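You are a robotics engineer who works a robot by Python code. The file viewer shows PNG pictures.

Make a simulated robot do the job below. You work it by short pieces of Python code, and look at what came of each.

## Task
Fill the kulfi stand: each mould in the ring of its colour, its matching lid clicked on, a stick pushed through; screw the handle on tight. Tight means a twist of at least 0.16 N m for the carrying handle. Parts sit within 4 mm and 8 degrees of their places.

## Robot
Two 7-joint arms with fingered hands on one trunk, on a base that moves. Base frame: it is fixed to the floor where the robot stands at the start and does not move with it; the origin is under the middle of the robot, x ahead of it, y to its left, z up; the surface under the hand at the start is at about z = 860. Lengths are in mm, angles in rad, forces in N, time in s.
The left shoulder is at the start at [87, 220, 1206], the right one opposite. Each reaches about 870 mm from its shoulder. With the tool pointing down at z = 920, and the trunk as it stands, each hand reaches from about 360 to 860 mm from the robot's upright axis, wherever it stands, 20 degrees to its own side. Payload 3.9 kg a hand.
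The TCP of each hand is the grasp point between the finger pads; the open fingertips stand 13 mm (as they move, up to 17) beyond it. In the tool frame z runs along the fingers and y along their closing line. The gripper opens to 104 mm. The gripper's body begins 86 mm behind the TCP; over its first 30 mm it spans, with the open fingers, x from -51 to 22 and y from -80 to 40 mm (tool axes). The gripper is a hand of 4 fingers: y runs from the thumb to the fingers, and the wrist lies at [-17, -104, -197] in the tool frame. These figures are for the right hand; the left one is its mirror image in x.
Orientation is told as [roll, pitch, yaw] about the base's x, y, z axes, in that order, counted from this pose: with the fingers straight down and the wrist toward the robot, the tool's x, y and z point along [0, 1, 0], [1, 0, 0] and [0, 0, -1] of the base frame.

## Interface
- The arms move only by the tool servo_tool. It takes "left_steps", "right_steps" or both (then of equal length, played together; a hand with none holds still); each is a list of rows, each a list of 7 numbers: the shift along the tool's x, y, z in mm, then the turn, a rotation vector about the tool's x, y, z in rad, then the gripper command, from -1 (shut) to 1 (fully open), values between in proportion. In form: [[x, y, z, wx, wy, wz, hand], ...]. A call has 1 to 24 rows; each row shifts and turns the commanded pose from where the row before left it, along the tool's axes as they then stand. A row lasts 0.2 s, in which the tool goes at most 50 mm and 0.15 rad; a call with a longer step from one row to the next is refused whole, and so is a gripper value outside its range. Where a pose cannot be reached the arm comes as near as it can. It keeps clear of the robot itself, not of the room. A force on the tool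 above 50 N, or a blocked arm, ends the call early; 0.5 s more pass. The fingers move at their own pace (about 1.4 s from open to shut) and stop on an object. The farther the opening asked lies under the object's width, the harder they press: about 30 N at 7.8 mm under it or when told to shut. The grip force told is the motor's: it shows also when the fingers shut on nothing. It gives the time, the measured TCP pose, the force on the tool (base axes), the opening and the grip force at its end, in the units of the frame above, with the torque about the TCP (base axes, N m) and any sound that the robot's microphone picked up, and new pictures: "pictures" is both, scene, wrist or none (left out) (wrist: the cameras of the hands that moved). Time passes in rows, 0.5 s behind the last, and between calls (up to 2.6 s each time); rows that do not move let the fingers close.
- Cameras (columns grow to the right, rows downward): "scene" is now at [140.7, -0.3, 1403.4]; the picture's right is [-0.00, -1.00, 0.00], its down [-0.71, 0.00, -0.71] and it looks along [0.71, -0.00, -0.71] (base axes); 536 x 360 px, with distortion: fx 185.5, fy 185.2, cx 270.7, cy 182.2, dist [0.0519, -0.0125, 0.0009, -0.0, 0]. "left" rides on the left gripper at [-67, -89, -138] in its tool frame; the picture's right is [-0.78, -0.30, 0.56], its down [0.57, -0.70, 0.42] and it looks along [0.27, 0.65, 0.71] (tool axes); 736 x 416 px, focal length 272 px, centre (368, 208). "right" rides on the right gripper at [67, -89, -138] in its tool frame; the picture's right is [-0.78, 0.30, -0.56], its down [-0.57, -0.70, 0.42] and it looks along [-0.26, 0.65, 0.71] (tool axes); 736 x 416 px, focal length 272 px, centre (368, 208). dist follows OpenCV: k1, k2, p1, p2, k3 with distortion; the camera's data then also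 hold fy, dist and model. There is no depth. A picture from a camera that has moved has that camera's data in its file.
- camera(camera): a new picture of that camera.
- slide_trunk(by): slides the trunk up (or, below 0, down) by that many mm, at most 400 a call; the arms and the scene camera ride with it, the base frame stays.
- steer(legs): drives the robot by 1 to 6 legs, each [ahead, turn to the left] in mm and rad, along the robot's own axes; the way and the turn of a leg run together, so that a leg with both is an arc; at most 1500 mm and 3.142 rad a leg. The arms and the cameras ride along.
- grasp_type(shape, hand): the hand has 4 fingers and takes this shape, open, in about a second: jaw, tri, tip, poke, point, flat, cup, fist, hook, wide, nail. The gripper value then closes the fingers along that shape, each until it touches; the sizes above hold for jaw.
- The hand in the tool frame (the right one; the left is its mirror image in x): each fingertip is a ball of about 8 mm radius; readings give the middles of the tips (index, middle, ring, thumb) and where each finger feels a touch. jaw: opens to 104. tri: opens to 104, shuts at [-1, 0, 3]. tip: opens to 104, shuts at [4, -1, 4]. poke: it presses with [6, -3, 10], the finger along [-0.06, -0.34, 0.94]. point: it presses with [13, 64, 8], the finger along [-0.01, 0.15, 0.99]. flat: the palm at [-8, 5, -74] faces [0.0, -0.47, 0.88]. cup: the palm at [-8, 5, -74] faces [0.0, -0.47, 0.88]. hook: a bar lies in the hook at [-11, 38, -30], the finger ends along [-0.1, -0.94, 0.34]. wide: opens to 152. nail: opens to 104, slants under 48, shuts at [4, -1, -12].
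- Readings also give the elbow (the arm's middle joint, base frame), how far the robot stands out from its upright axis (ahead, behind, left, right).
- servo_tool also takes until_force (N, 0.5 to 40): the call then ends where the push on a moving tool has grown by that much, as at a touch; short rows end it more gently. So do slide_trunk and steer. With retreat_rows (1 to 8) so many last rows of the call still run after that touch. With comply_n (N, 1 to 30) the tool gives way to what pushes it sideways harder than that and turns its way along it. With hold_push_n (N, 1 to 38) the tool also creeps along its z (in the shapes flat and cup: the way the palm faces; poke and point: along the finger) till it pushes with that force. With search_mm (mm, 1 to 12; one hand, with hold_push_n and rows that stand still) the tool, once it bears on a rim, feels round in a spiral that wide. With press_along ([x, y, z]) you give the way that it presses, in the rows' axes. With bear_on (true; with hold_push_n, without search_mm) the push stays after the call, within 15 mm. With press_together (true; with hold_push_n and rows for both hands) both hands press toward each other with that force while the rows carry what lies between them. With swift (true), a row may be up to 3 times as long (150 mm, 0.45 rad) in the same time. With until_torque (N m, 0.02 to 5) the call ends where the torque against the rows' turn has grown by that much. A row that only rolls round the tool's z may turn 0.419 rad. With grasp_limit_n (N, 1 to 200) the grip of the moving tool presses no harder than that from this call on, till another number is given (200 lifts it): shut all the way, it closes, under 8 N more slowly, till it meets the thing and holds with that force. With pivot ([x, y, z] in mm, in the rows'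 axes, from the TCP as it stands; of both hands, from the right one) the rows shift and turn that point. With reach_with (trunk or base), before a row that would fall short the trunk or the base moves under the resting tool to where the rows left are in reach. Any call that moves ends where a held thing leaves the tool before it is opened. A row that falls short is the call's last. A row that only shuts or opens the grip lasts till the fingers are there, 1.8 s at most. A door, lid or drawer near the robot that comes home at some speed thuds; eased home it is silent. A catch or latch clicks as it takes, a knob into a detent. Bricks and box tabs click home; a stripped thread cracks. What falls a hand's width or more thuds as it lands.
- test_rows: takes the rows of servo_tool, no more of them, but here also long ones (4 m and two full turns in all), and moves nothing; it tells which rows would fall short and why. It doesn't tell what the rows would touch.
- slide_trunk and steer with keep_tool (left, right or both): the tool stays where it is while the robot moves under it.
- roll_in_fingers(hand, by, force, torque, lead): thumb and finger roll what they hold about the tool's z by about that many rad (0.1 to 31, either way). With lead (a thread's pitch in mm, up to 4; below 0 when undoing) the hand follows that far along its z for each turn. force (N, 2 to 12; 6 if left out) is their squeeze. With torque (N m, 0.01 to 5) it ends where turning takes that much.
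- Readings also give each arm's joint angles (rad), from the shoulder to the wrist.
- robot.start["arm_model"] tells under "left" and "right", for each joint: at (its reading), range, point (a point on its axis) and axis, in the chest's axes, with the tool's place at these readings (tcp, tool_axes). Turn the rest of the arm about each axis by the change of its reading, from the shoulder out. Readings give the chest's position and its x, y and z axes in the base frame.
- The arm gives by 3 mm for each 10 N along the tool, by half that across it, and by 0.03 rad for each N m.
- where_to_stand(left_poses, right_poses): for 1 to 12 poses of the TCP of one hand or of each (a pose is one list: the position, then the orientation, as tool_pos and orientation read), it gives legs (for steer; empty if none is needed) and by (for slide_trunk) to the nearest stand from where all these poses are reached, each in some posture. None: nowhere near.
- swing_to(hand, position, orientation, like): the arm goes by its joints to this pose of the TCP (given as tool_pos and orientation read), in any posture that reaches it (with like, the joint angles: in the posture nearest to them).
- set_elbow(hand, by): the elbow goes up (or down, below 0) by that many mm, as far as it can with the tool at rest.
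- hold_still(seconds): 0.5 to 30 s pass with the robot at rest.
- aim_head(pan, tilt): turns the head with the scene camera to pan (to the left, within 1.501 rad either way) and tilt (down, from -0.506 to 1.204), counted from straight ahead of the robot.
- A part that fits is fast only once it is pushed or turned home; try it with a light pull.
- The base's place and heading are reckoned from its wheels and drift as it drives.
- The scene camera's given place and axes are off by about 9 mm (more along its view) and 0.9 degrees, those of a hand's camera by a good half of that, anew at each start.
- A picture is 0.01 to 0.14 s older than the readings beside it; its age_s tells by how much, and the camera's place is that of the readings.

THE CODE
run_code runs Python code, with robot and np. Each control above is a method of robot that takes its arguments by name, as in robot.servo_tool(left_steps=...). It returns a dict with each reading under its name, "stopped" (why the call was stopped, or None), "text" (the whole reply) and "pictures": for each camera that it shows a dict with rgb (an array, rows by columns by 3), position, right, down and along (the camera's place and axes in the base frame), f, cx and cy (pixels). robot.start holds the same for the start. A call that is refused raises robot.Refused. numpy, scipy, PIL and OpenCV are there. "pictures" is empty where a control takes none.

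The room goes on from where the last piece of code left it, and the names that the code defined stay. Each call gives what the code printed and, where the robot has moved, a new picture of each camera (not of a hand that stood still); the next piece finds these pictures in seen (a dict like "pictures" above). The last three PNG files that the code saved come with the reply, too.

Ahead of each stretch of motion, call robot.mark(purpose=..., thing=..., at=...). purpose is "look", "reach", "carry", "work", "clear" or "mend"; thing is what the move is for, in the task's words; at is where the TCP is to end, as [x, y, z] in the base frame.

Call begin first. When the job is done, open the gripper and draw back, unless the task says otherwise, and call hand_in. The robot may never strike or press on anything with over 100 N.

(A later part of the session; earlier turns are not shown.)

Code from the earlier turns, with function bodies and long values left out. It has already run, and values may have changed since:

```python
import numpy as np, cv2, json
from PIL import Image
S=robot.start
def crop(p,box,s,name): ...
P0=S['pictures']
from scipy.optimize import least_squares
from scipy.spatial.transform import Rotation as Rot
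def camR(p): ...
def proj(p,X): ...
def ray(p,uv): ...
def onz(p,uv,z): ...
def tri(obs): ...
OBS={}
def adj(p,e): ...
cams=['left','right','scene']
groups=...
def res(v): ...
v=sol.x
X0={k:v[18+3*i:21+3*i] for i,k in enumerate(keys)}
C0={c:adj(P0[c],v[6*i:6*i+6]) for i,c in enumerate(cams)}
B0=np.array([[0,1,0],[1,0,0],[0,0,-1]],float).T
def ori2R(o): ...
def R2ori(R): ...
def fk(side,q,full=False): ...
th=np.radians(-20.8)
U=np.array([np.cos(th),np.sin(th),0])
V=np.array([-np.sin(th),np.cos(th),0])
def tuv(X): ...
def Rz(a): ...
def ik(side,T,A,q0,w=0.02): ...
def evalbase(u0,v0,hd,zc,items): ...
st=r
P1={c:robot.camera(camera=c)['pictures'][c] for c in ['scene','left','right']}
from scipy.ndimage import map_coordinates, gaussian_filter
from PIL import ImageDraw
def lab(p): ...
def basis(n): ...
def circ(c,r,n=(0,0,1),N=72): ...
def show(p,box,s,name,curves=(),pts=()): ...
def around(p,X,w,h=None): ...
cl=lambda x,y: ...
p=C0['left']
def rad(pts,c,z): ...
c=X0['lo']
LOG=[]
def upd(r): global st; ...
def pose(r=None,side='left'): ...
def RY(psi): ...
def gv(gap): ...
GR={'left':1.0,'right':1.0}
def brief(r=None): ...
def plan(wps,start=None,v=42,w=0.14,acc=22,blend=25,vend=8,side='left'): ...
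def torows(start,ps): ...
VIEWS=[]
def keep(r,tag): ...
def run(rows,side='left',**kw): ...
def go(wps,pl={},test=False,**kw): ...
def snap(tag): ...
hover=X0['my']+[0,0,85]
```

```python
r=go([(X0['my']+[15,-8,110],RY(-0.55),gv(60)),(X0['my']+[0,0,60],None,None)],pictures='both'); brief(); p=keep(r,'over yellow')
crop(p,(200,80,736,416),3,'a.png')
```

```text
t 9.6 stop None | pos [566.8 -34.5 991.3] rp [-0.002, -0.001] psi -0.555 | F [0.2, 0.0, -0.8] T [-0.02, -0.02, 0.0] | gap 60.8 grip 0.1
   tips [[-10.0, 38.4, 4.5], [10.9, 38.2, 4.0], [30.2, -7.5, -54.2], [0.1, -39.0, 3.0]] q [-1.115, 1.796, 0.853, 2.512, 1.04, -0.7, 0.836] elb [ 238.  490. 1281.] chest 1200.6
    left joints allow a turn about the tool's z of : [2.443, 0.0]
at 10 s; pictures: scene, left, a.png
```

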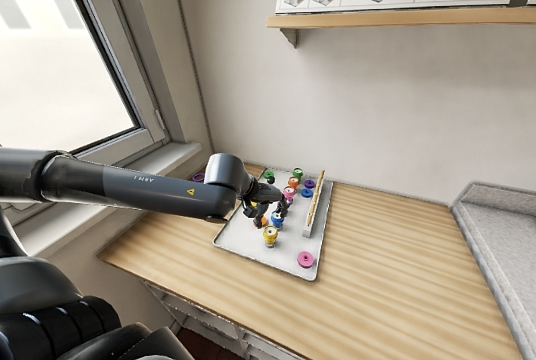

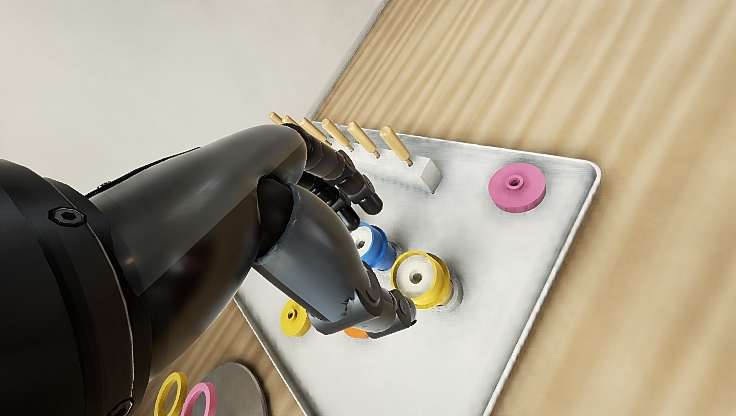

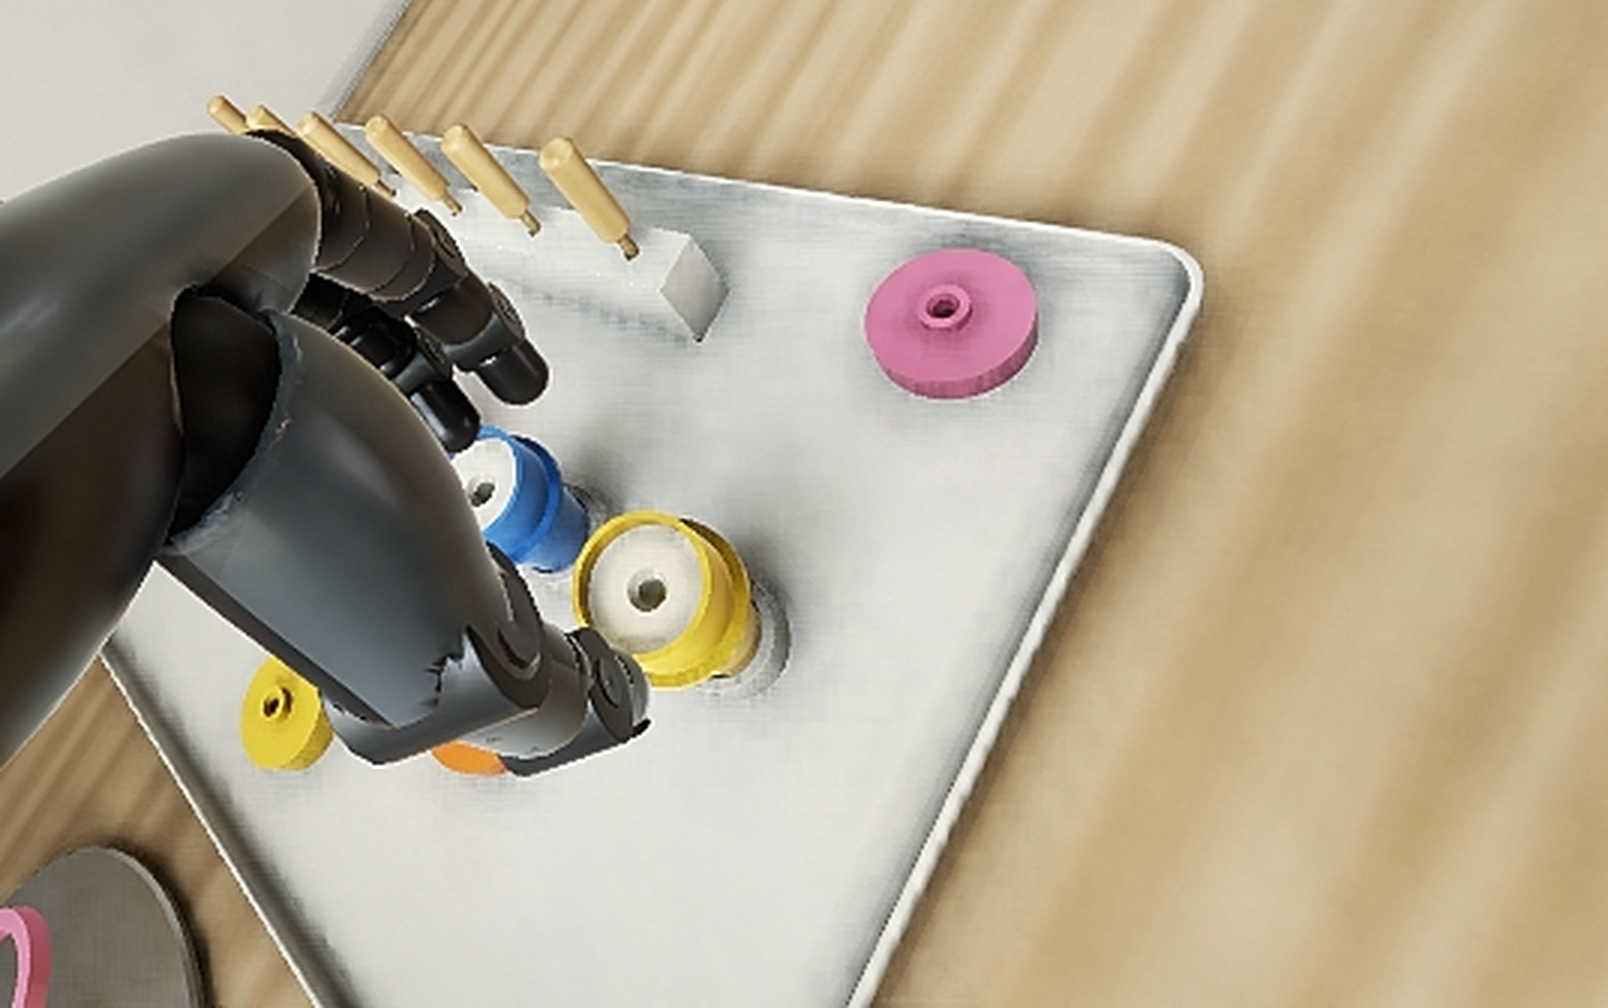

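```python
HUE={'y':(-3,70),'o':(35,58),'k':(45,-6),'p':(45,-48),'b':(5,-48),'g':(-45,38)}
SH=dict(lR=24.3,lH=11.5,lb=7.3,lbh=4.0,lh=3.5,mR=20.3,mRi=18.6,md=4.0,mRf=23.5,mhf=17.,rRo=26.,rRi=19.,rH=6.,bias=0.)
def edges_of(kind,sh):
    # (radius, dz, side seen, +1 if the colour lies inside the circle)
    if kind=='l': return [(sh['lR'],0,'far',1),(sh['lR'],-sh['lH'],'near',1)]
    if kind=='m': return [(sh['mR'],0,'far',1),(sh['mRi'],0,'near',-1),(sh['mRi'],-sh['md'],'far',-1),(sh['mRf'],-sh['mhf'],'near',1)]
    if kind=='r': return [(sh['rRo'],0,'far',1),(sh['rRo'],-sh['rH'],'near',1),(sh['rRi'],0,'near',-1),(sh['rRi'],-sh['rH'],'far',-1)]
def samp(img,uv): return map_coordinates(img,[uv[...,1],uv[...,0]],order=1,mode='nearest')
def find_edges(p,name,c,n=(0,0,1),rng=3.,sh=None,only=None,N=72,dark=30):
    sh=sh or SH; Lb=lab(p); h=np.array(HUE[name[1]],float); hn=np.linalg.norm(h); h/=hn
    key='s'+name[1]
    if key not in p:
        s=Lb[...,1]*h[0]+Lb[...,2]*h[1]-0.7*np.abs(Lb[...,1]*h[1]-Lb[...,2]*h[0]); p[key]=gaussian_filter(s,0.5)
    s=p[key]; H,W=s.shape; out=[]; n=np.array(n,float)/np.linalg.norm(n)
    for ei,(r_,dz,side,sg) in enumerate(edges_of(name[0],sh)):
        if only is not None and ei not in only: continue
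        cc=np.array(c)+n*dz; X,d=circ(cc,r_,n,N)
        if ((X-p['position'])@camR(p)[2]).min()<30: continue
        vw=p['position']-X; vw/=np.linalg.norm(vw,axis=1)[:,None]; f=(vw*d).sum(1)
        ok=(f>0.03) if side=='near' else (f<-0.03)
        uv=proj(p,X); tg=np.roll(uv,-1,0)-np.roll(uv,1,0); nr=np.c_[tg[:,1],-tg[:,0]]; nr/=np.linalg.norm(nr,axis=1)[:,None]
        o=proj(p,X+d*0.1)-uv; nr*=np.sign((nr*o).sum(1))[:,None]; sc=(nr*o).sum(1)/0.1
        ts=np.arange(-rng-1,rng+1.01,.25)
        for i in np.where(ok)[0]:
            if not(4<uv[i,0]<W-5 and 4<uv[i,1]<H-5): continue
            pts=uv[i]+np.outer(ts,nr[i]); v_=samp(s,pts); g=-(v_[4:]-v_[:-4])*sg; tt=ts[2:-2]
            j=np.argmax(g*np.exp(-tt**2/(2*(rng*1.2)**2)))
            if j<2 or j>len(g)-3 or g[j]<8: continue
            w_=np.clip(g[max(0,j-5):j+6]-0.5*g[j],0,None); t0=(w_*tt[max(0,j-5):j+6]).sum()/w_.sum()
            e=uv[i]+t0*nr[i]; a=e-sg*nr[i]*1.2; b=e+sg*nr[i]*2.
            if samp(s,a[None])[0]<0.3*hn or samp(s,b[None])[0]>0.6*samp(s,a[None])[0]: continue
            if samp(Lb[...,0],b[None])[0]<dark: continue
            out.append((ei,e[0],e[1],sc[i],sg))
    return np.array(out).reshape(-1,5)
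def rays(p,uv):
    x=np.c_[(uv[:,0]-p['cx'])/p['f'],(uv[:,1]-p['cy'])/p.get('fy',p['f'])]
    if 'dist' in p: x=cv2.undistortPoints(x[:,None,:],np.eye(3),np.array(p['dist'],float))[:,0]
    return np.c_[x,np.ones(len(x))]@camR(p)
def edge_res(p,name,c,n,E,sh):
    n=np.array(n,float)/np.linalg.norm(n); ed=edges_of(name[0],sh); ei=E[:,0].astype(int)
    r_=np.array([e[0] for e in ed])[ei]; dz=np.array([e[1] for e in ed])[ei]
    d=rays(p,E[:,1:3]); cc=np.array(c)+np.outer(dz,n); t=((cc-p['position'])@n)/(d@n)
    return (np.linalg.norm(p['position']+d*t[:,None]-cc,axis=1)-r_)*E[:,3]-sh['bias']*E[:,4]
# first a point fit with the new views
def shiftw(p,w):
    q=dict(p); R=Rz(w[2]); q['position']=R@p['position']+[w[0],w[1],0]
    for k in('right','down','along'): q[k]=R@p[k]
    return q
A1={'mg':(126,335),'mo':(217,453),'mk':(335,599),'mp':(477,782),'mb':(663,1016),'lp':(286,267),'lb':(386,365),'ly':(244,1030),'lo':(542,1186),'lk':(1424,1020),'s1':(903,638),'s2':(724,484),'s3':(580,356),'s4':(452,259),'s5':(352,168),'s6':(273,90)}
A2={'my':(647,592),'mb':(481,492),'ly':(274,705),'lk':(944,307),'s1':(555,147),'s2':(455,133),'s3':(377,122),'s4':(311,119),'s5':(258,112),'s6':(218,102)}
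for k,a in A1.items(): OBS[k].append(('v0',np.array([340,165])+np.array(a)/5-.5))
for k,a in A2.items(): OBS[k].append(('v1',np.array([200,80])+np.array(a)/3-.5))
keys=[k for k in OBS if len(OBS[k])>1]; groups[4]=['s1','s2','s3','s4','s5','s6']
def camsof(v):
    C={c:shiftw(adj(P0[c],v[6*i:6*i+6]),v[18:21]) for i,c in enumerate(cams)}
    C['v0']=adj(VIEWS[0],v[:6]); C['v1']=adj(VIEWS[1],v[:6]); return C
def res(v):
    C=camsof(v); X={k:v[21+3*i:24+3*i] for i,k in enumerate(keys)}; r=[]
    for k in keys:
        for c,uv in OBS[k]: r+=list((proj(C[c],X[k])[0]-uv)/(0.5 if k[0] not in 'ts' else 1.2))
    for i,c in enumerate(cams):
        s=(9,0.9) if c=='scene' else (5,0.5); r+=list(v[6*i:6*i+3]/s[0]*1.5)+list(v[6*i+3:6*i+6]/np.radians(s[1])*1.5)
    r+=list(v[18:21]/[4,4,.02])
    for g in groups:
        z=np.array([X[k][2] for k in g]); r+=list((z-z.mean())/0.5)
    return np.array(r)
X0['s4']=X0['s3']+U*53;X0['s5']=X0['s3']+U*107
sol=least_squares(res,np.r_[v[:18],0,0,0,np.concatenate([X0[k] for k in keys])],x_scale='jac'); v1=sol.x; print(sol.cost,len(sol.fun),v1[18:20],v1[20]*57.3)
for i,c in enumerate(cams): print(c,v1[6*i:6*i+3],np.degrees(v1[6*i+3:6*i+6]))
X1={k:v1[21+3*i:24+3*i] for i,k in enumerate(keys)}; C1=camsof(v1)
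for k in keys: print(k,X1[k],[(proj(C1[c],X1[k])[0]-uv).round(1).tolist() for c,uv in OBS[k]])
```

```text
26.838766442209852 240 [-0.08  2.09] 0.062461373967739466
left [-5.08  7.59  0.76] [ 0.18 -0.07 -0.14]
right [ 5.07 -3.45  2.55] [ 0.11 -0.2  -0.41]
scene [ 4.84 -1.24  8.4 ] [ 0.66 -0.7  -0.21]
h [803.33 -34.92 959.1 ] [[0.1, 0.3], [0.1, -0.0], [0.1, -0.7]]
lb [ 816.02 -191.84  878.69] [[0.2, -0.4], [-0.4, 0.1], [-0.5, -0.3], [-0.2, -0.1]]
lg [946.37 -25.03 878.83] [[0.0, -0.1], [-0.1, -0.1], [0.2, -0.0]]
lk [ 508.15 -141.07  878.74] [[-0.2, -0.1], [0.4, -0.0], [-0.1, 0.1], [-0.0, -0.2]]
lo [655.81   5.7  879.14] [[-0.5, 0.1], [-0.0, 0.4], [0.2, -0.0], [0.2, -0.2]]
lp [ 878.33 -214.65  878.89] [[-0.2, -0.3], [-0.2, 0.1], [-0.1, 0.3], [0.1, -0.0]]
ly [754.62  28.05 879.03] [[-0.2, 0.0], [-0.1, 0.1], [-0.4, -0.0], [-0.4, -0.1], [0.4, -0.2]]
mb [633.99 -57.   925.46] [[0.1, -0.3], [0.2, -0.4], [-0.0, 0.2], [-0.2, 0.4], [0.4, -0.1]]
mg [ 897.91 -157.33  925.7 ] [[0.1, 0.4], [0.3, 0.1], [-0.2, 0.0], [-0.1, -0.1]]
mk [ 766.21 -107.15  925.52] [[0.3, 0.0], [0.1, -0.0], [-0.1, 0.4], [-0.4, 0.1]]
mo [ 832.   -132.41  925.62] [[-0.2, -0.1], [0.2, -0.3], [0.2, 0.5], [0.4, 0.1]]
mp [699.92 -82.05 925.73] [[0.1, 0.4], [0.4, -0.1], [0.1, 0.1], [-0.0, 0.1]]
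my [568.7  -31.83 925.4 ] [[0.2, 0.1], [-0.0, -0.3], [-0.2, 0.2], [-0.1, -0.1]]
rb [760.8  200.53 924.23] [[0.2, -0.1], [-0.0, -0.2], [0.0, -0.1]]
rg [900.28 220.81 924.35] [[-0.0, 0.0], [0.0, 0.0]]
rk [804.53 145.76 924.44] [[-0.3, -0.0], [-0.0, 0.3], [0.0, -0.0]]
ro [787.57 265.82 924.33] [[0.0, 0.1], [0.1, -0.3]]
rp [855.62 274.99 924.37] [[-0.1, 0.0], [0.3, 0.2]]
ry [874.44 155.95 924.34] [[-0.1, -0.2], [-0.1, 0.1], [-0.0, 0.2]]
s1 [ 609.77 -163.36  962.95] [[-0.2, 0.5], [0.3, -1.4], [0.4, 0.0], [-0.6, 0.1]]
s2 [ 658.8  -181.87  963.02] [[-0.0, 0.4], [0.2, -0.7], [0.4, -0.2], [-0.4, 0.5]]
s3 [ 707.72 -200.7   963.03] [[0.3, 0.4], [0.3, -0.8], [0.4, 0.2], [-0.3, 0.6]]
s4 [ 758.28 -216.67  963.03] [[0.3, 0.5], [0.5, -0.0], [-0.6, 0.6]]
s5 [ 808.22 -235.91  963.03] [[0.4, 0.3], [0.2, 0.2], [-0.3, 0.3]]
s6 [ 856.45 -257.39  963.01] [[-0.4, 0.4], [-0.0, -0.2], [0.1, -0.4], [-0.4, 0.2]]
t1 [563.77 154.84 874.46] [[0.1, 0.0], [-0.3, -0.4]]
t2 [1005.33  -10.48  874.48] [[0.3, 0.5], [0.4, -0.4], [0.2, 0.3]]
t3 [ 445.68 -151.82  874.47] [[0.3, 0.4], [-1.4, -0.3]]
at 10 s; pictures: none, as the robot has not moved
```

```python
from scipy.sparse import lil_matrix
CAL={c:v1[6*i:6*i+6].copy() for i,c in enumerate(cams)}; WS=v1[18:21].copy()
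OBJ={k:X1[k].copy() for k in X1 if k[0] in 'mlr'}
for k in OBJ:
    if k[0]=='m': OBJ[k][2]+=4.5
    if k[0]=='l': OBJ[k][2]-=4
BV=[]   # bundle views
def addview(p,cam,names,pre=False):
    b=dict(p=p,cam=cam,pre=pre,names=list(names),e=np.zeros(6),E={}); BV.append(b); return b
def vcam(b,cal=None,ws=None,e=None):
    cal=CAL[b['cam']] if cal is None else cal; ws=WS if ws is None else ws; e=b['e'] if e is None else e
    lab(b['p']); q=adj(b['p'],cal+e)
    return shiftw(q,ws) if b['pre'] else q
def detect(b,rng=2.5):
    q=vcam(b); b['E']={}
    for k in b['names']:
        E=find_edges(q,k,OBJ[k],rng=rng)
        if len(E)>=12: b['E'][k]=E
    for k in q:
        if k[0]=='s' and len(k)==2: b['p'][k]=q[k]
SK=['lR','lH','mR','mRi','md','mRf','mhf','rRo','rRi','rH','bias']
def bundle(views=None,sp=.4,sr=.0012,verbose=True):
    global WS
    views=views or BV
    names=sorted({k for b in views for k in b['E']}); nv=len(views)
    x0=np.r_[CAL['left'],CAL['right'],WS,[SH[k] for k in SK],np.concatenate([OBJ[k] for k in names]),np.concatenate([b['e'] for b in views])]
    io=15+len(SK); iv=io+3*len(names); sh0=dict(SH)
    grp={}
    for i,k in enumerate(names): grp.setdefault(k[0]+k[2:],[]).append(i)
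    def f(x,pat=None):
        sh={**SH,**dict(zip(SK,x[15:io]))}; r=[]; cols=[]
        for j,b in enumerate(views):
            ci=0 if b['cam']=='left' else 6; e=x[iv+6*j:iv+6*j+6]; q=vcam(b,x[ci:ci+6],x[12:15],e)
            for k,E in b['E'].items():
                i=names.index(k); rr=edge_res(q,k,x[io+3*i:io+3*i+3],(0,0,1),E,sh)/0.25
                r.append(np.sign(rr)*np.sqrt(np.log1p(rr**2))*0.5); cols.append(list(range(ci,ci+6))+list(range(12,io))+list(range(io+3*i,io+3*i+3))+list(range(iv+6*j,iv+6*j+6)))
            r.append(e/np.r_[[sp]*3,[sr]*3]); cols.append(list(range(iv+6*j,iv+6*j+6)))
        r.append(np.r_[x[:12]/np.tile(np.r_[[3.5]*3,[.006]*3],2),x[12:15]/[4,4,.02],(x[15:io]-[sh0[k] for k in SK])/2]); cols.append(list(range(io)))
        for g in grp.values():
            z=x[[io+3*i+2 for i in g]]; r.append((z-z.mean())/0.2); cols.append([io+3*i+2 for i in g])
        if pat:
            J=lil_matrix((sum(map(len,r)),len(x)),dtype=int); o=0
            for a,c in zip(r,cols): J[o:o+len(a),c]=1; o+=len(a)
            return J
        return np.concatenate(r)
    from scipy.optimize._numdiff import approx_derivative, group_columns
    Jp=f(x0,True).tocsr(); gp=group_columns(Jp)
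    jac=lambda x: approx_derivative(f,x,method='2-point',abs_step=1e-5,sparsity=(Jp,gp)).toarray()
    s=least_squares(f,x0,jac=jac,x_scale='jac',max_nfev=25,ftol=1e-5); x=s.x
    CAL['left']=x[:6].copy();CAL['right']=x[6:12].copy();WS=x[12:15].copy(); SH.update(zip(SK,map(float,x[15:io])))
    for i,k in enumerate(names): OBJ[k]=x[io+3*i:io+3*i+3].copy()
    for j,b in enumerate(views): b['e']=x[iv+6*j:iv+6*j+6].copy()
    sd=np.sqrt(np.diag(np.linalg.pinv(s.jac.T@s.jac)))
    if verbose:
        print('cal',x[:3],np.degrees(x[3:6]),'sd',sd[:3],np.degrees(sd[3:6]),'ws',WS[:2],WS[2]*57.3); print({k:round(SH[k],2) for k in SK})
        for i,k in enumerate(names): print(k,OBJ[k],'sd',sd[io+3*i:io+3*i+3])
        for b in views:
            q=vcam(b); print(b['p'].get('tag'),b['e'][:3],(b['e'][3:]*1000).round(1),{k:(len(E),round(float(np.median(np.abs(edge_res(q,k,OBJ[k],(0,0,1),E,SH)))),2)) for k,E in b['E'].items()})
allk=list(OBJ)
addview(P0['left'],'left',[k for k in allk if k!='lk'],True)
addview(P0['right'],'right',[k for k in allk if k not in('rg','rp','ro')],True)
addview(VIEWS[0],'left',['mg','mo','mk','mp','mb','lp','lb','ly','lo','lk','ry'])
addview(VIEWS[1],'left',['my','mb','ly','lk','ry','rk'])
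import time; t0=time.time()
for rng in [3,2,1.5]:
    for b in BV: detect(b,rng)
    bundle(verbose=rng==1.5)
print(time.time()-t0)
def overlay(b,box,s,name):
    q=vcam(b); cv_=[circ(OBJ[k]+[0,0,dz],r_)[0] for k in b['names'] for r_,dz,_,_ in edges_of(k[0],SH)]
    return show(q,box,s,name,cv_,[E[:,1:3] for E in b['E'].values()])
overlay(BV[3],(330,140,570,330),6,'a.png'); overlay(BV[0],(360,100,736,240),4,'b.png')
```

```text
cal [-6.34  5.14  2.82] [ 0.47 -0.06  0.29] sd [1.98 1.84 2.13] [0.11 0.11 0.13] ws [-3.32 -1.71] 0.22895010188278495
{'lR': 23.72, 'lH': 10.78, 'mR': 20.27, 'mRi': 17.99, 'md': 4.46, 'mRf': 22.93, 'mhf': 19.4, 'rRo': 26.77, 'rRi': 20.09, 'rH': 7.9, 'bias': 0.19}
lb [ 816.79 -190.91  876.28] sd [2.01 1.79 2.72]
lg [944.81 -23.32 876.2 ] sd [2.03 1.91 2.73]
lk [ 510.07 -143.12  876.36] sd [1.79 1.73 2.72]
lo [655.57   4.71 876.1 ] sd [1.68 1.63 2.72]
lp [ 879.34 -212.58  876.1 ] sd [2.14 1.88 2.72]
ly [753.65  27.52 876.19] sd [1.73 1.68 2.73]
mb [634.71 -58.81 932.92] sd [1.69 1.63 2.66]
mg [ 898.21 -155.72  932.92] sd [2.03 1.85 2.66]
mk [ 766.53 -107.37  932.85] sd [1.8  1.7  2.66]
mo [ 832.39 -131.71  932.77] sd [1.9  1.76 2.66]
mp [700.7  -83.14 932.95] sd [1.73 1.65 2.66]
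my [568.9  -34.61 932.91] sd [1.68 1.63 2.65]
rb [760.43 201.52 925.68] sd [1.78 1.76 2.7 ]
rg [899.4  223.31 925.57] sd [1.95 1.97 2.7 ]
rk [804.31 146.67 925.48] sd [1.78 1.77 2.69]
ro [785.75 266.79 925.58] sd [1.85 1.86 2.7 ]
rp [855.47 277.91 925.58] sd [1.95 1.98 2.7 ]
ry [873.62 157.57 925.65] sd [1.86 1.87 2.7 ]
None [-0.02  0.09 -0.17] [-1.  -0.5 -1.2] {'lb': (47, 0.12), 'lg': (70, 0.09), 'lo': (68, 0.08), 'lp': (45, 0.08), 'ly': (70, 0.13), 'mb': (128, 0.16), 'mg': (116, 0.13), 'mk': (124, 0.14), 'mo': (121, 0.14), 'mp': (127, 0.14), 'my': (126, 0.12), 'rb': (137, 0.16), 'rg': (136, 0.13), 'rk': (139, 0.14), 'ro': (138, 0.13), 'rp': (63, 0.22), 'ry': (140, 0.12)}
None [ 0.08 -0.08  0.09] [-0.2  0.  -0.1] {'lb': (54, 0.12), 'lg': (42, 0.11), 'lk': (43, 0.07), 'lo': (52, 0.12), 'lp': (51, 0.13), 'ly': (49, 0.06), 'mb': (110, 0.11), 'mg': (72, 0.12), 'mk': (96, 0.12), 'mo': (112, 0.19), 'mp': (120, 0.09), 'my': (117, 0.14), 'rb': (62, 0.13), 'rk': (91, 0.09), 'ry': (138, 0.12)}
after drive [-0.27  0.48  0.26] [ 1.5  1.  -0. ] {'mg': (119, 0.16), 'mo': (123, 0.22), 'mk': (124, 0.14), 'mp': (127, 0.13), 'mb': (120, 0.17), 'lp': (70, 0.15), 'lb': (65, 0.1), 'ly': (50, 0.13), 'lo': (36, 0.09), 'lk': (52, 0.19), 'ry': (125, 0.21)}
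over yellow [ 0.21 -0.5  -0.05] [-0.1 -0.6  1.5] {'my': (108, 0.13), 'mb': (54, 0.14), 'ly': (45, 0.07), 'lk': (62, 0.16), 'ry': (85, 0.1), 'rk': (61, 0.09)}
11.52970838546753
at 10 s; pictures: a.png, b.png
```

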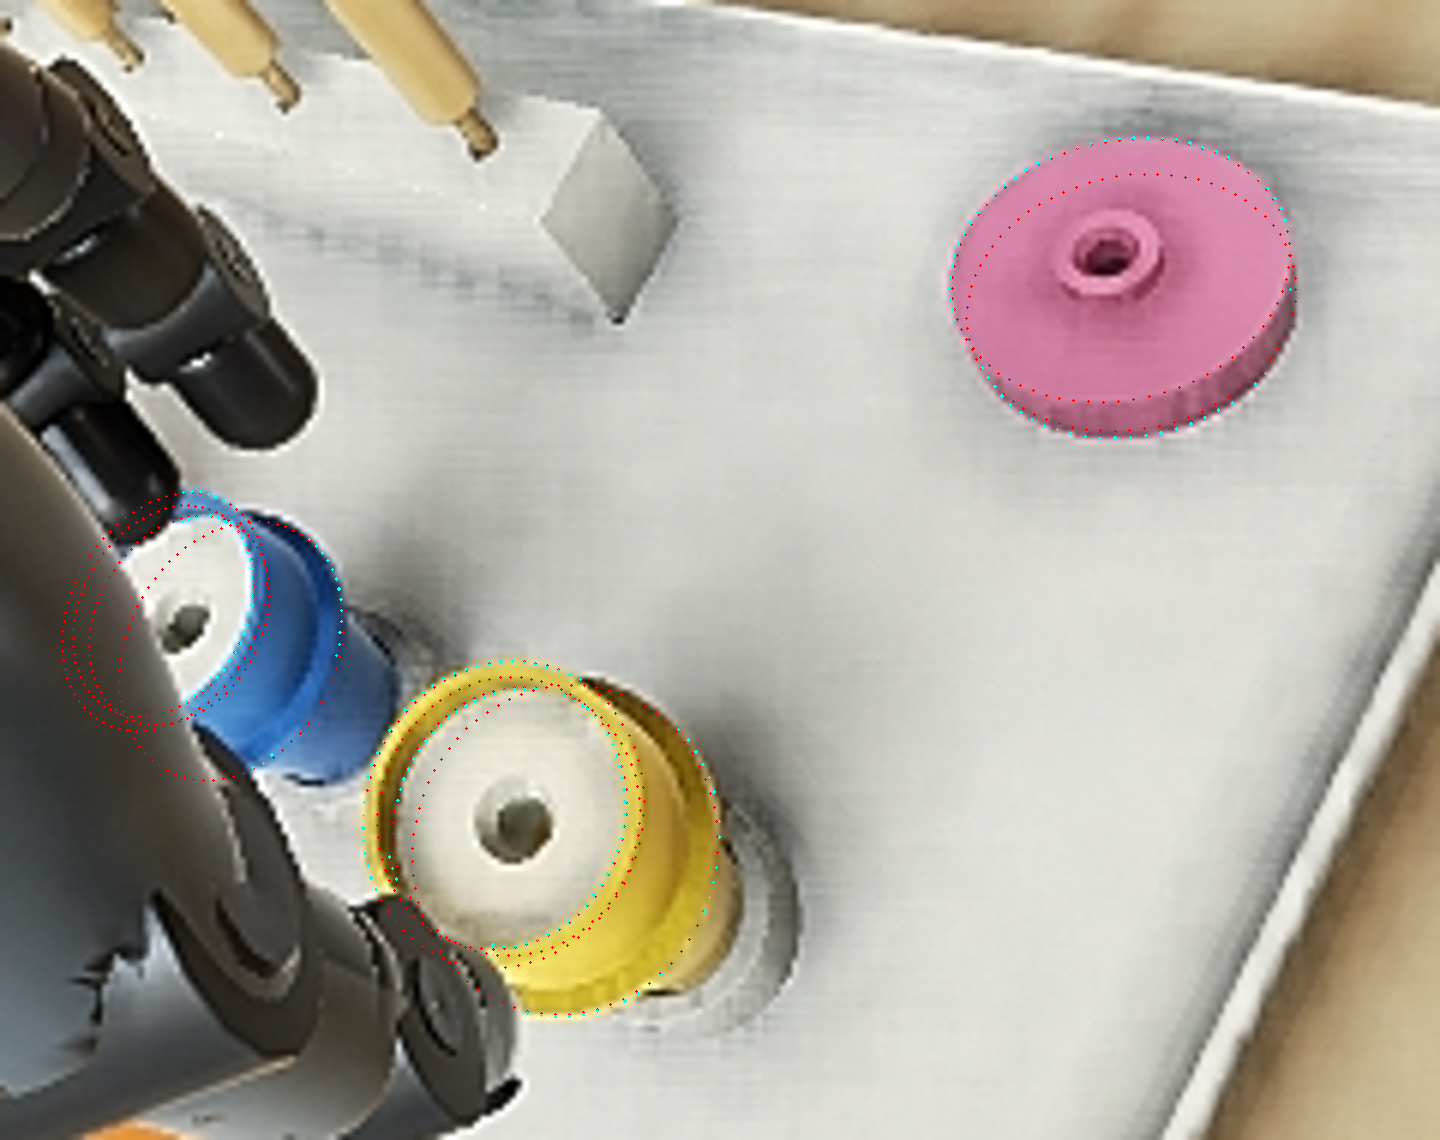

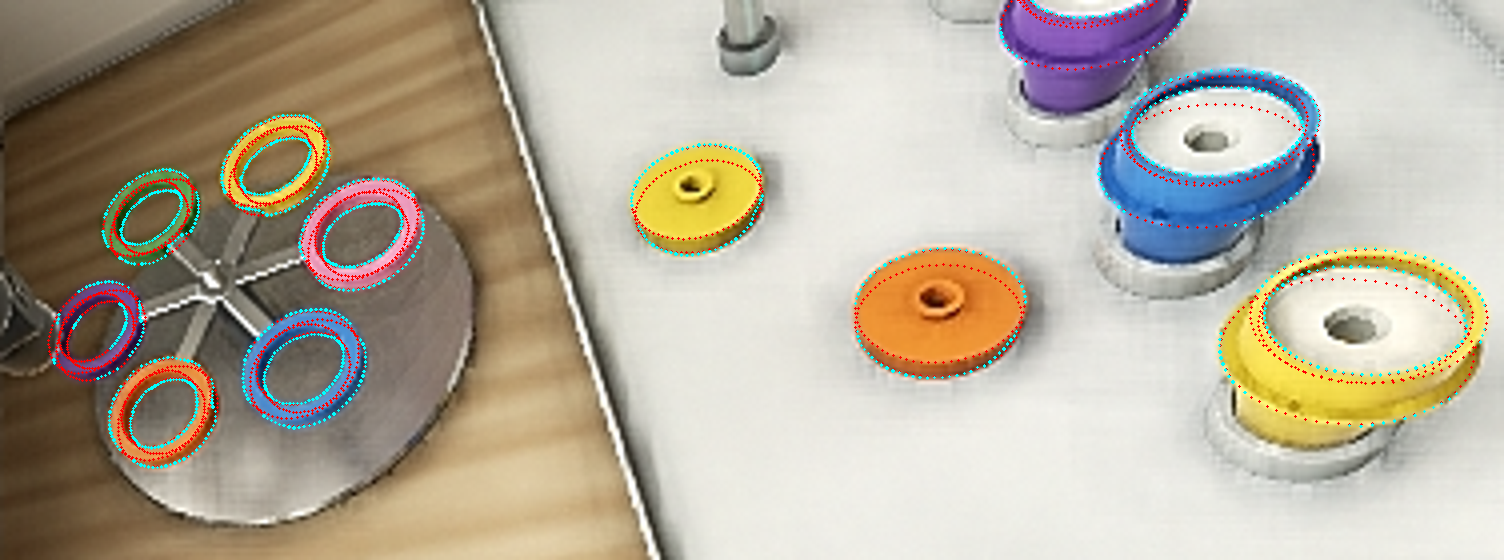

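```python
def tipcurves(q,s_,r_=8.):
    T,A=pose(s_); out=[]
    for t in s_['left_fingertips']:
        c=T+A@np.array(t); out.append(circ(c,r_,c-q['position'],40)[0]); out.append(c[None])
    return out
q=vcam(BV[3],e=np.zeros(6)); show(q,(320,160,440,350),7,'a.png',tipcurves(q,VIEWS[1]['st']))
q=vcam(BV[2],e=np.zeros(6)); show(q,(310,150,450,390),6,'b.png',tipcurves(q,VIEWS[0]['st']))
```

```text
at 10 s; pictures: a.png, b.png
```

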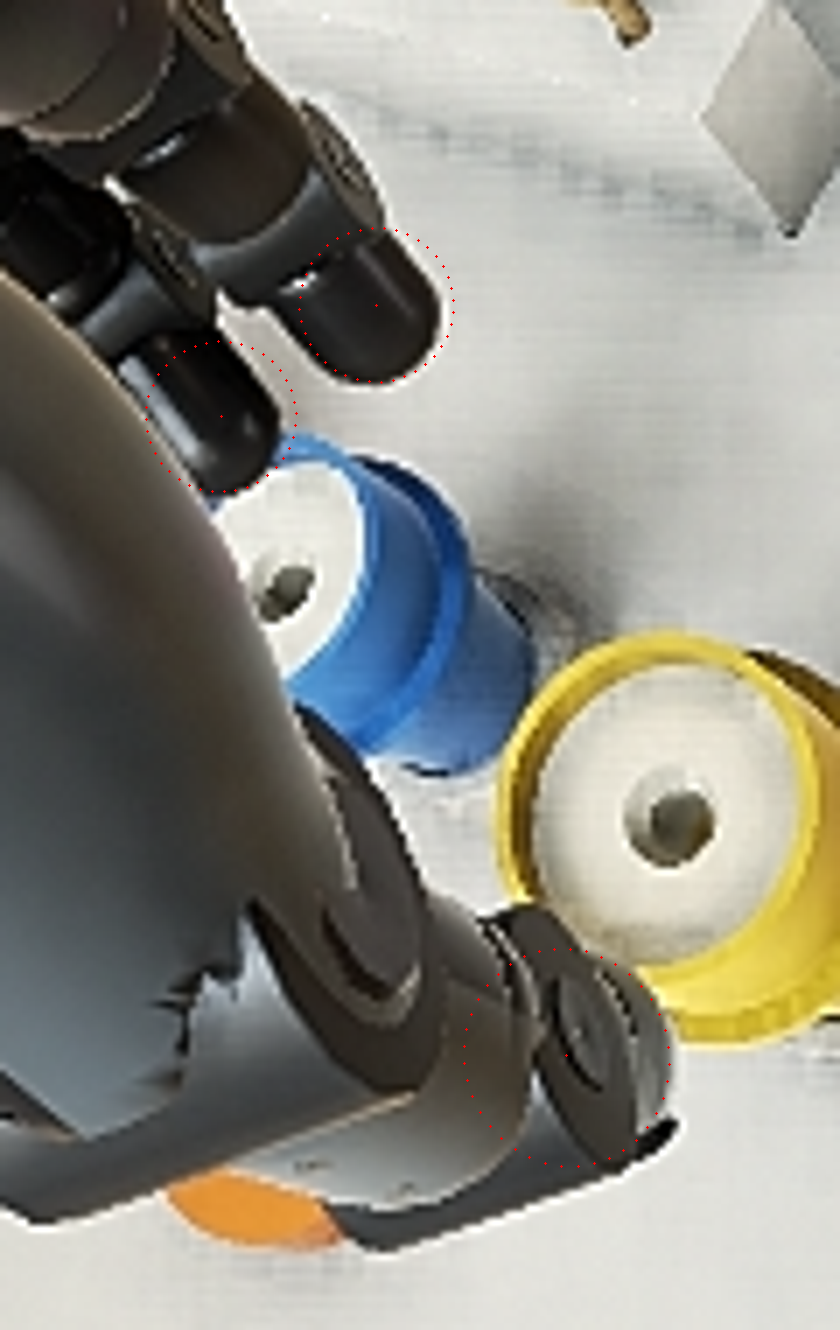

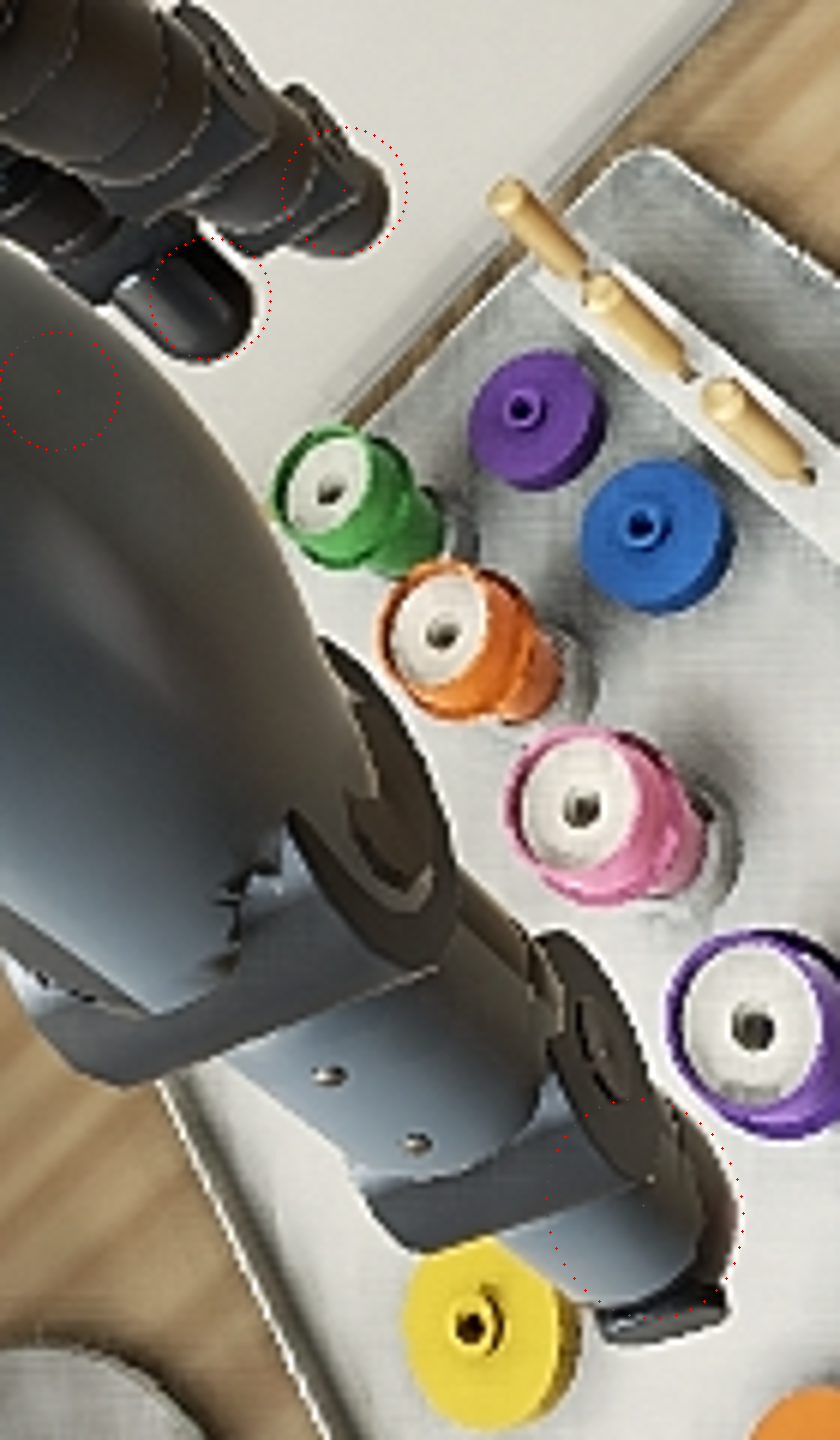

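```python
def fl(x): return [round(float(a),1) for a in x]
def grip(gap,limit=None,side='left',n=1,**kw):
    if limit: kw['grasp_limit_n']=limit
    return run([[0,0,0,0,0,0,gv(gap)]]*n,side=side,**kw)
A=RY(-0.55); T=OBJ['my']+[0,0,-3.5]-A[:,1]*1.5
r=go([(T+[0,0,25],A,gv(54)),(T,None,None)],pl=dict(v=20,vend=4),pictures='wrist'); brief(); p=keep(r,'at yellow')
show(p,(300,150,480,350),6,'a.png')
```

```text
t 10.9 stop None | pos [567.5 -34.4 929.1] rp [-0.003, 0.001] psi -0.546 | F [-0.1, -0.3, -0.3] T [0.0, 0.01, 0.0] | gap 53.7 grip 0.0
   tips [[-10.9, 34.8, 3.9], [10.8, 34.8, 3.8], [30.2, -7.5, -54.2], [0.1, -37.1, 3.3]] q [-0.897, 1.916, 0.387, 2.45, 0.679, -0.539, 1.119] elb [ 268.  481. 1282.] chest 1197.0
    left joints allow a turn about the tool's z of : [0.175, -1.745]
at 11 s; pictures: scene, left, a.png
```

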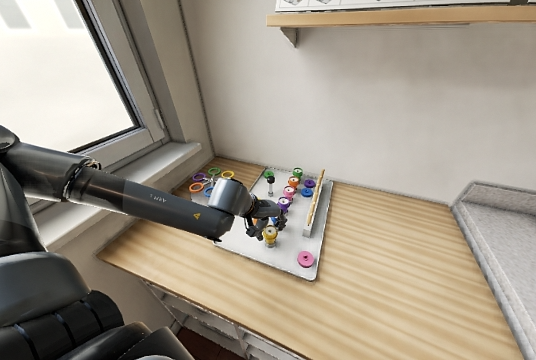

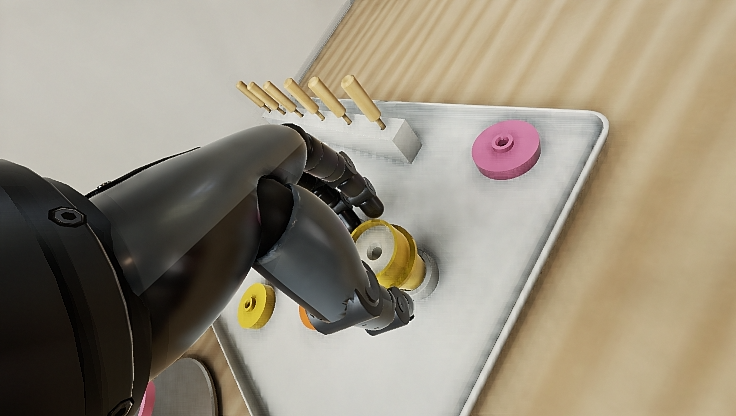

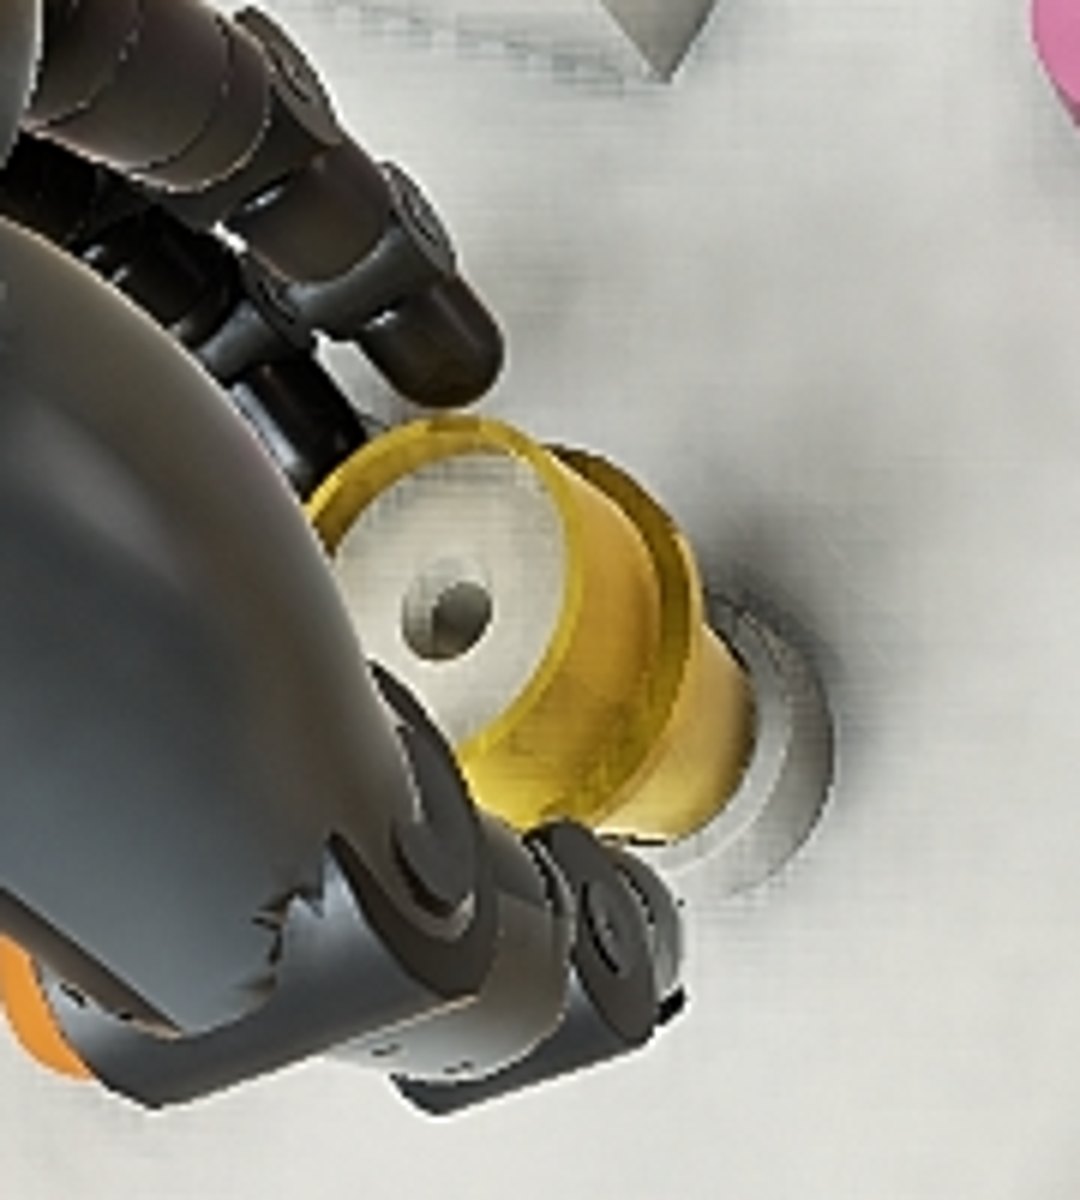

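```python
def fitobj(p,name,c0,n0=(0,0,1),tilt=False,zfix=None,rngs=(4,2.5,1.5),tsd=0.1,only=None,e=None,zsd=0.15):
    q=adj(p,CAL['left']+(0 if e is None else e)); c=np.array(c0,float); n=np.array(n0,float)
    for rng in rngs:
        E=find_edges(q,name,c,n,rng,only=only,dark=22)
        def f(x):
            nn=np.array([x[3],x[4],1.]); rr=edge_res(q,name,x[:3],nn,E,SH)/.25
            return np.r_[np.sign(rr)*np.sqrt(np.log1p(rr**2))*.5,(x[3:]-np.array(n0[:2])/n0[2])/(tsd if tilt else 1e-4),[] if zfix is None else [(x[2]-zfix)/zsd]]
        s=least_squares(f,np.r_[c,n[:2]/n[2]],x_scale=[1,1,1,.03,.03]); c=s.x[:3]; n=np.r_[s.x[3:],1]; n/=np.linalg.norm(n)
    sd=np.sqrt(np.diag(np.linalg.pinv(s.jac.T@s.jac)))
    return dict(c=c,n=n,E=E,q=q,sd=sd,med=float(np.median(np.abs(edge_res(q,name,c,n,E,SH)))),name=name)
def fcurves(F): return [circ(F['c']+F['n']*dz,r_,F['n'])[0] for r_,dz,_,_ in edges_of(F['name'][0],SH)]
def rep(F,p=None):
    s=f"{F['name']} c {F['c']} tilt {np.degrees(F['n'][:2])} sd {F['sd'][:3]} {np.degrees(F['sd'][3:])} n {len(F['E'])} med {F['med']:.2f}"
    if p is not None: T,A=p['tool']; s+=f" in tool {A.T@(F['c']-T)}"
    print(s)
F=fitobj(p,'my',OBJ['my'],tilt=True); rep(F,p)
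b=addview(p,'left',['my','ly','lk']); detect(b)
r=grip(0,limit=12,pictures='wrist'); brief(); print(r['text']); p=keep(r,'holds yellow')
F=fitobj(p,'my',OBJ['my'],tilt=True); rep(F,p)
show(F['q'],(300,150,480,350),6,'a.png',fcurves(F)+tipcurves(F['q'],r),[F['E'][:,1:3]])
```

```text
my c [566.89 -33.68 937.19] tilt [ 2.04 -1.65] sd [1.07 0.57 1.67] [0.38 0.82] n 61 med 0.11 in tool [-0.06 -0.95 -8.09]
t 12.6 stop None | pos [567.1 -34.2 930.2] rp [-0.003, -0.001] psi -0.546 | F [0.7, -0.9, 0.3] T [0.0, -0.08, -0.01] | gap 30.9 grip 8.4
   tips [[-9.4, 22.1, 3.9], [11.5, 23.6, 4.8], [29.9, -6.8, -59.5], [0.0, -25.8, 3.6]] q [-0.899, 1.911, 0.391, 2.45, 0.681, -0.541, 1.112] elb [ 263.  485. 1285.] chest 1197.1
    left_mean force : [0.19, -0.24, 0.08]
    left_touch : [[-6.8, 16.9, 3.5], [6.8, 20.5, 12.2], None, [0.0, -19.9, 2.8]]
    right_mean force : [-0.1, 0.03, 0.0]
    left joints allow a turn about the tool's z of : [0.175, -1.745]
t: 12.6
left_tool_pos: [567.1, -34.2, 930.2]
left_orientation: [-0.003, -0.001, -0.909]
left_ft_force: [0.7, -0.9, 0.3]
left_mean force: [0.19, -0.24, 0.08]
left_ft_torque: [0.0, -0.08, -0.01]
left_finger_gap: 30.9
left_grasp_force: 8.4
left_shape: tri
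left_fingertips: [[-9.4, 22.1, 3.9], [11.5, 23.6, 4.8], [29.9, -6.8, -59.5], [0.0, -25.8, 3.6]]
left_touch: [[-6.8, 16.9, 3.5], [6.8, 20.5, 12.2], -, [0.0, -19.9, 2.8]]
left_joint angles: [-0.899, 1.911, 0.391, 2.45, 0.681, -0.541, 1.112]
left_elbow: [418.1, 360.0, 1285.1]
right_tool_pos: [389.5, -527.3, 1171.5]
right_orientation: [0.0, 0.001, -0.61]
right_ft_force: [0.1, -1.0, 0.3]
right_mean force: [-0.1, 0.03, 0.0]
right_ft_torque: [0.01, -0.02, 0.01]
right_finger_gap: 103.7
right_grasp_force: 0.0
right_shape: jaw
right_fingertips: [[11.6, 58.8, 2.8], [-11.8, 60.8, 3.4], [-35.0, 59.8, -0.1], [-0.2, -60.2, 1.1]]
right_joint angles: [1.011, 1.297, -0.412, 1.733, -1.88, 1.56, -2.59]
right_elbow: [-7.7, -521.1, 1212.3]
left joints allow a turn about the tool's z of: [0.175, -1.745]
trunk travel left (down, up): [-650.0, 290.0]
robot x, y, heading: [61.3, -0.4, -0.61]
stands out: [651.0, 235.0, 576.0, 541.0]
chest position: [57.8, -1.1, 1197.1]
chest axes: [[0.8193, -0.5734, -0.0003], [0.5734, 0.8193, 0.0001], [0.0002, -0.0002, 1.0]]
head pan, tilt: [0.618, 0.661]
my c [566.42 -31.12 937.32] tilt [ 2.25 -0.1 ] sd [1.22 0.65 1.93] [0.39 0.94] n 48 med 0.07 in tool [ 1.34 -2.84 -7.12]
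at 13 s; pictures: scene, left, a.png
```

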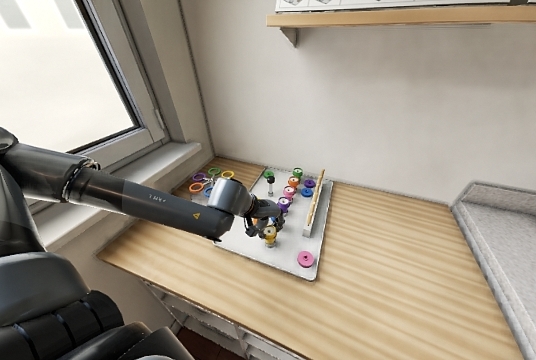

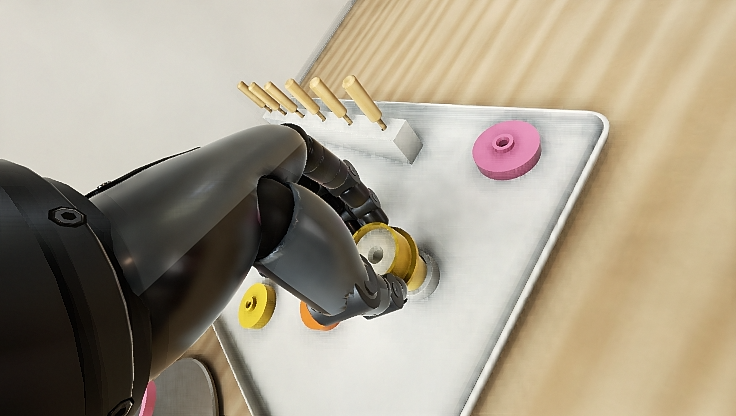

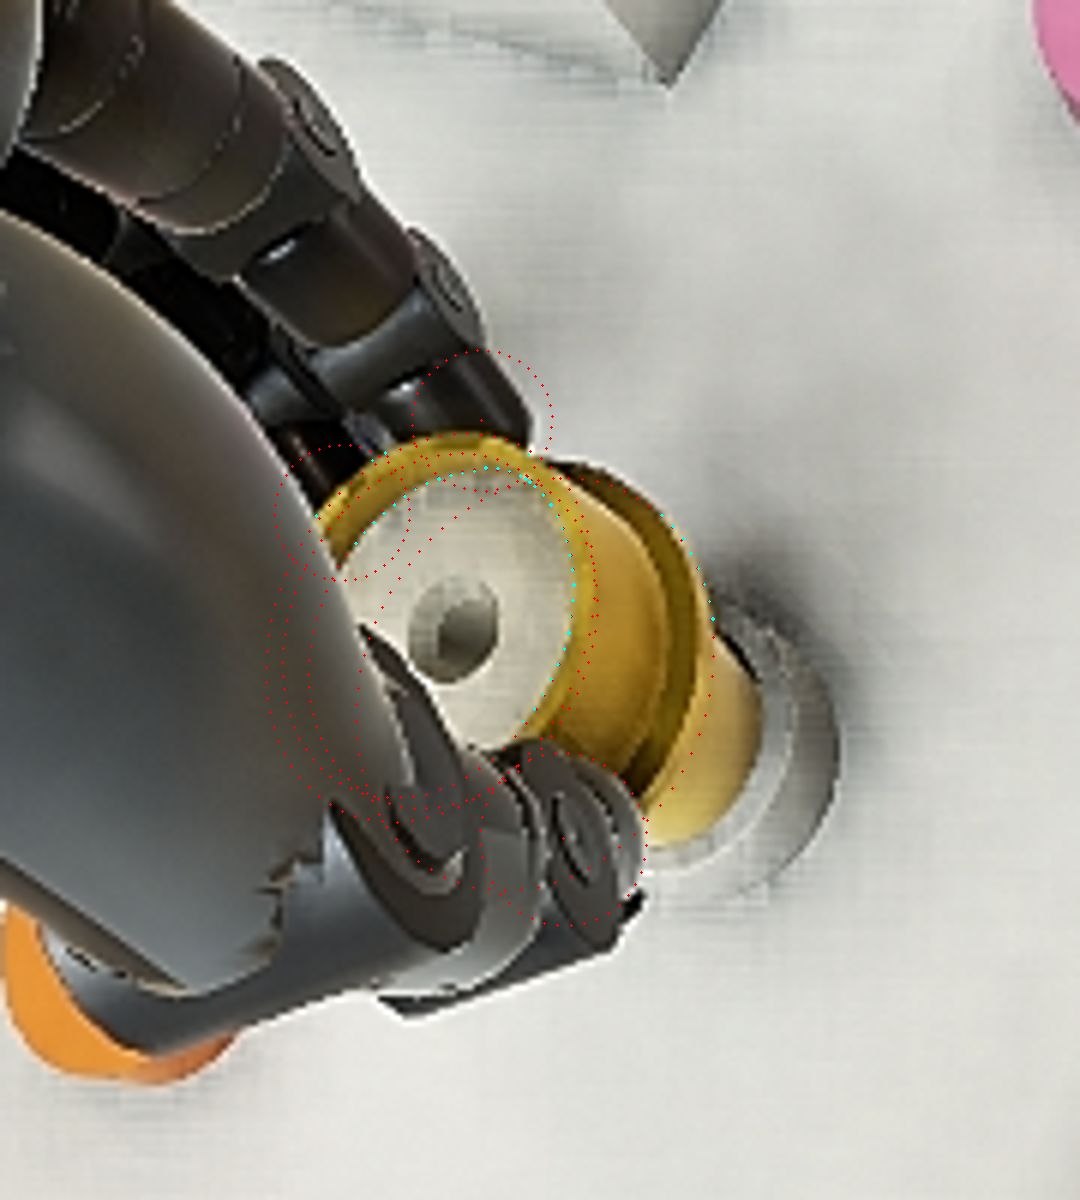

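```python
T,A=pose(); ring=OBJ['ry']
robot.mark(purpose="carry",thing="yellow mould to the yellow ring",at=fl(ring+[0,0,16]))
wp=[(T+[0,0,40],None,None),(T+U*20+V*60+[0,0,85],RY(-0.4),None),(np.r_[ring[:2],1025]-V*30-U*20,RY(0.05),None),(np.r_[ring[:2],1012],RY(0.1),None)]
go(wp,pl=dict(blend=[15,40,25],acc=14),test=True)
```

```text
14 every row is in reach
left fingertips at the last pose, as now bent (base frame): [[892.0, 145.0, 1009.0], [899.0, 163.0, 1008.0], [874.0, 189.0, 1072.0], [848.0, 166.0, 1010.0]]
at 13 s; pictures: scene
```

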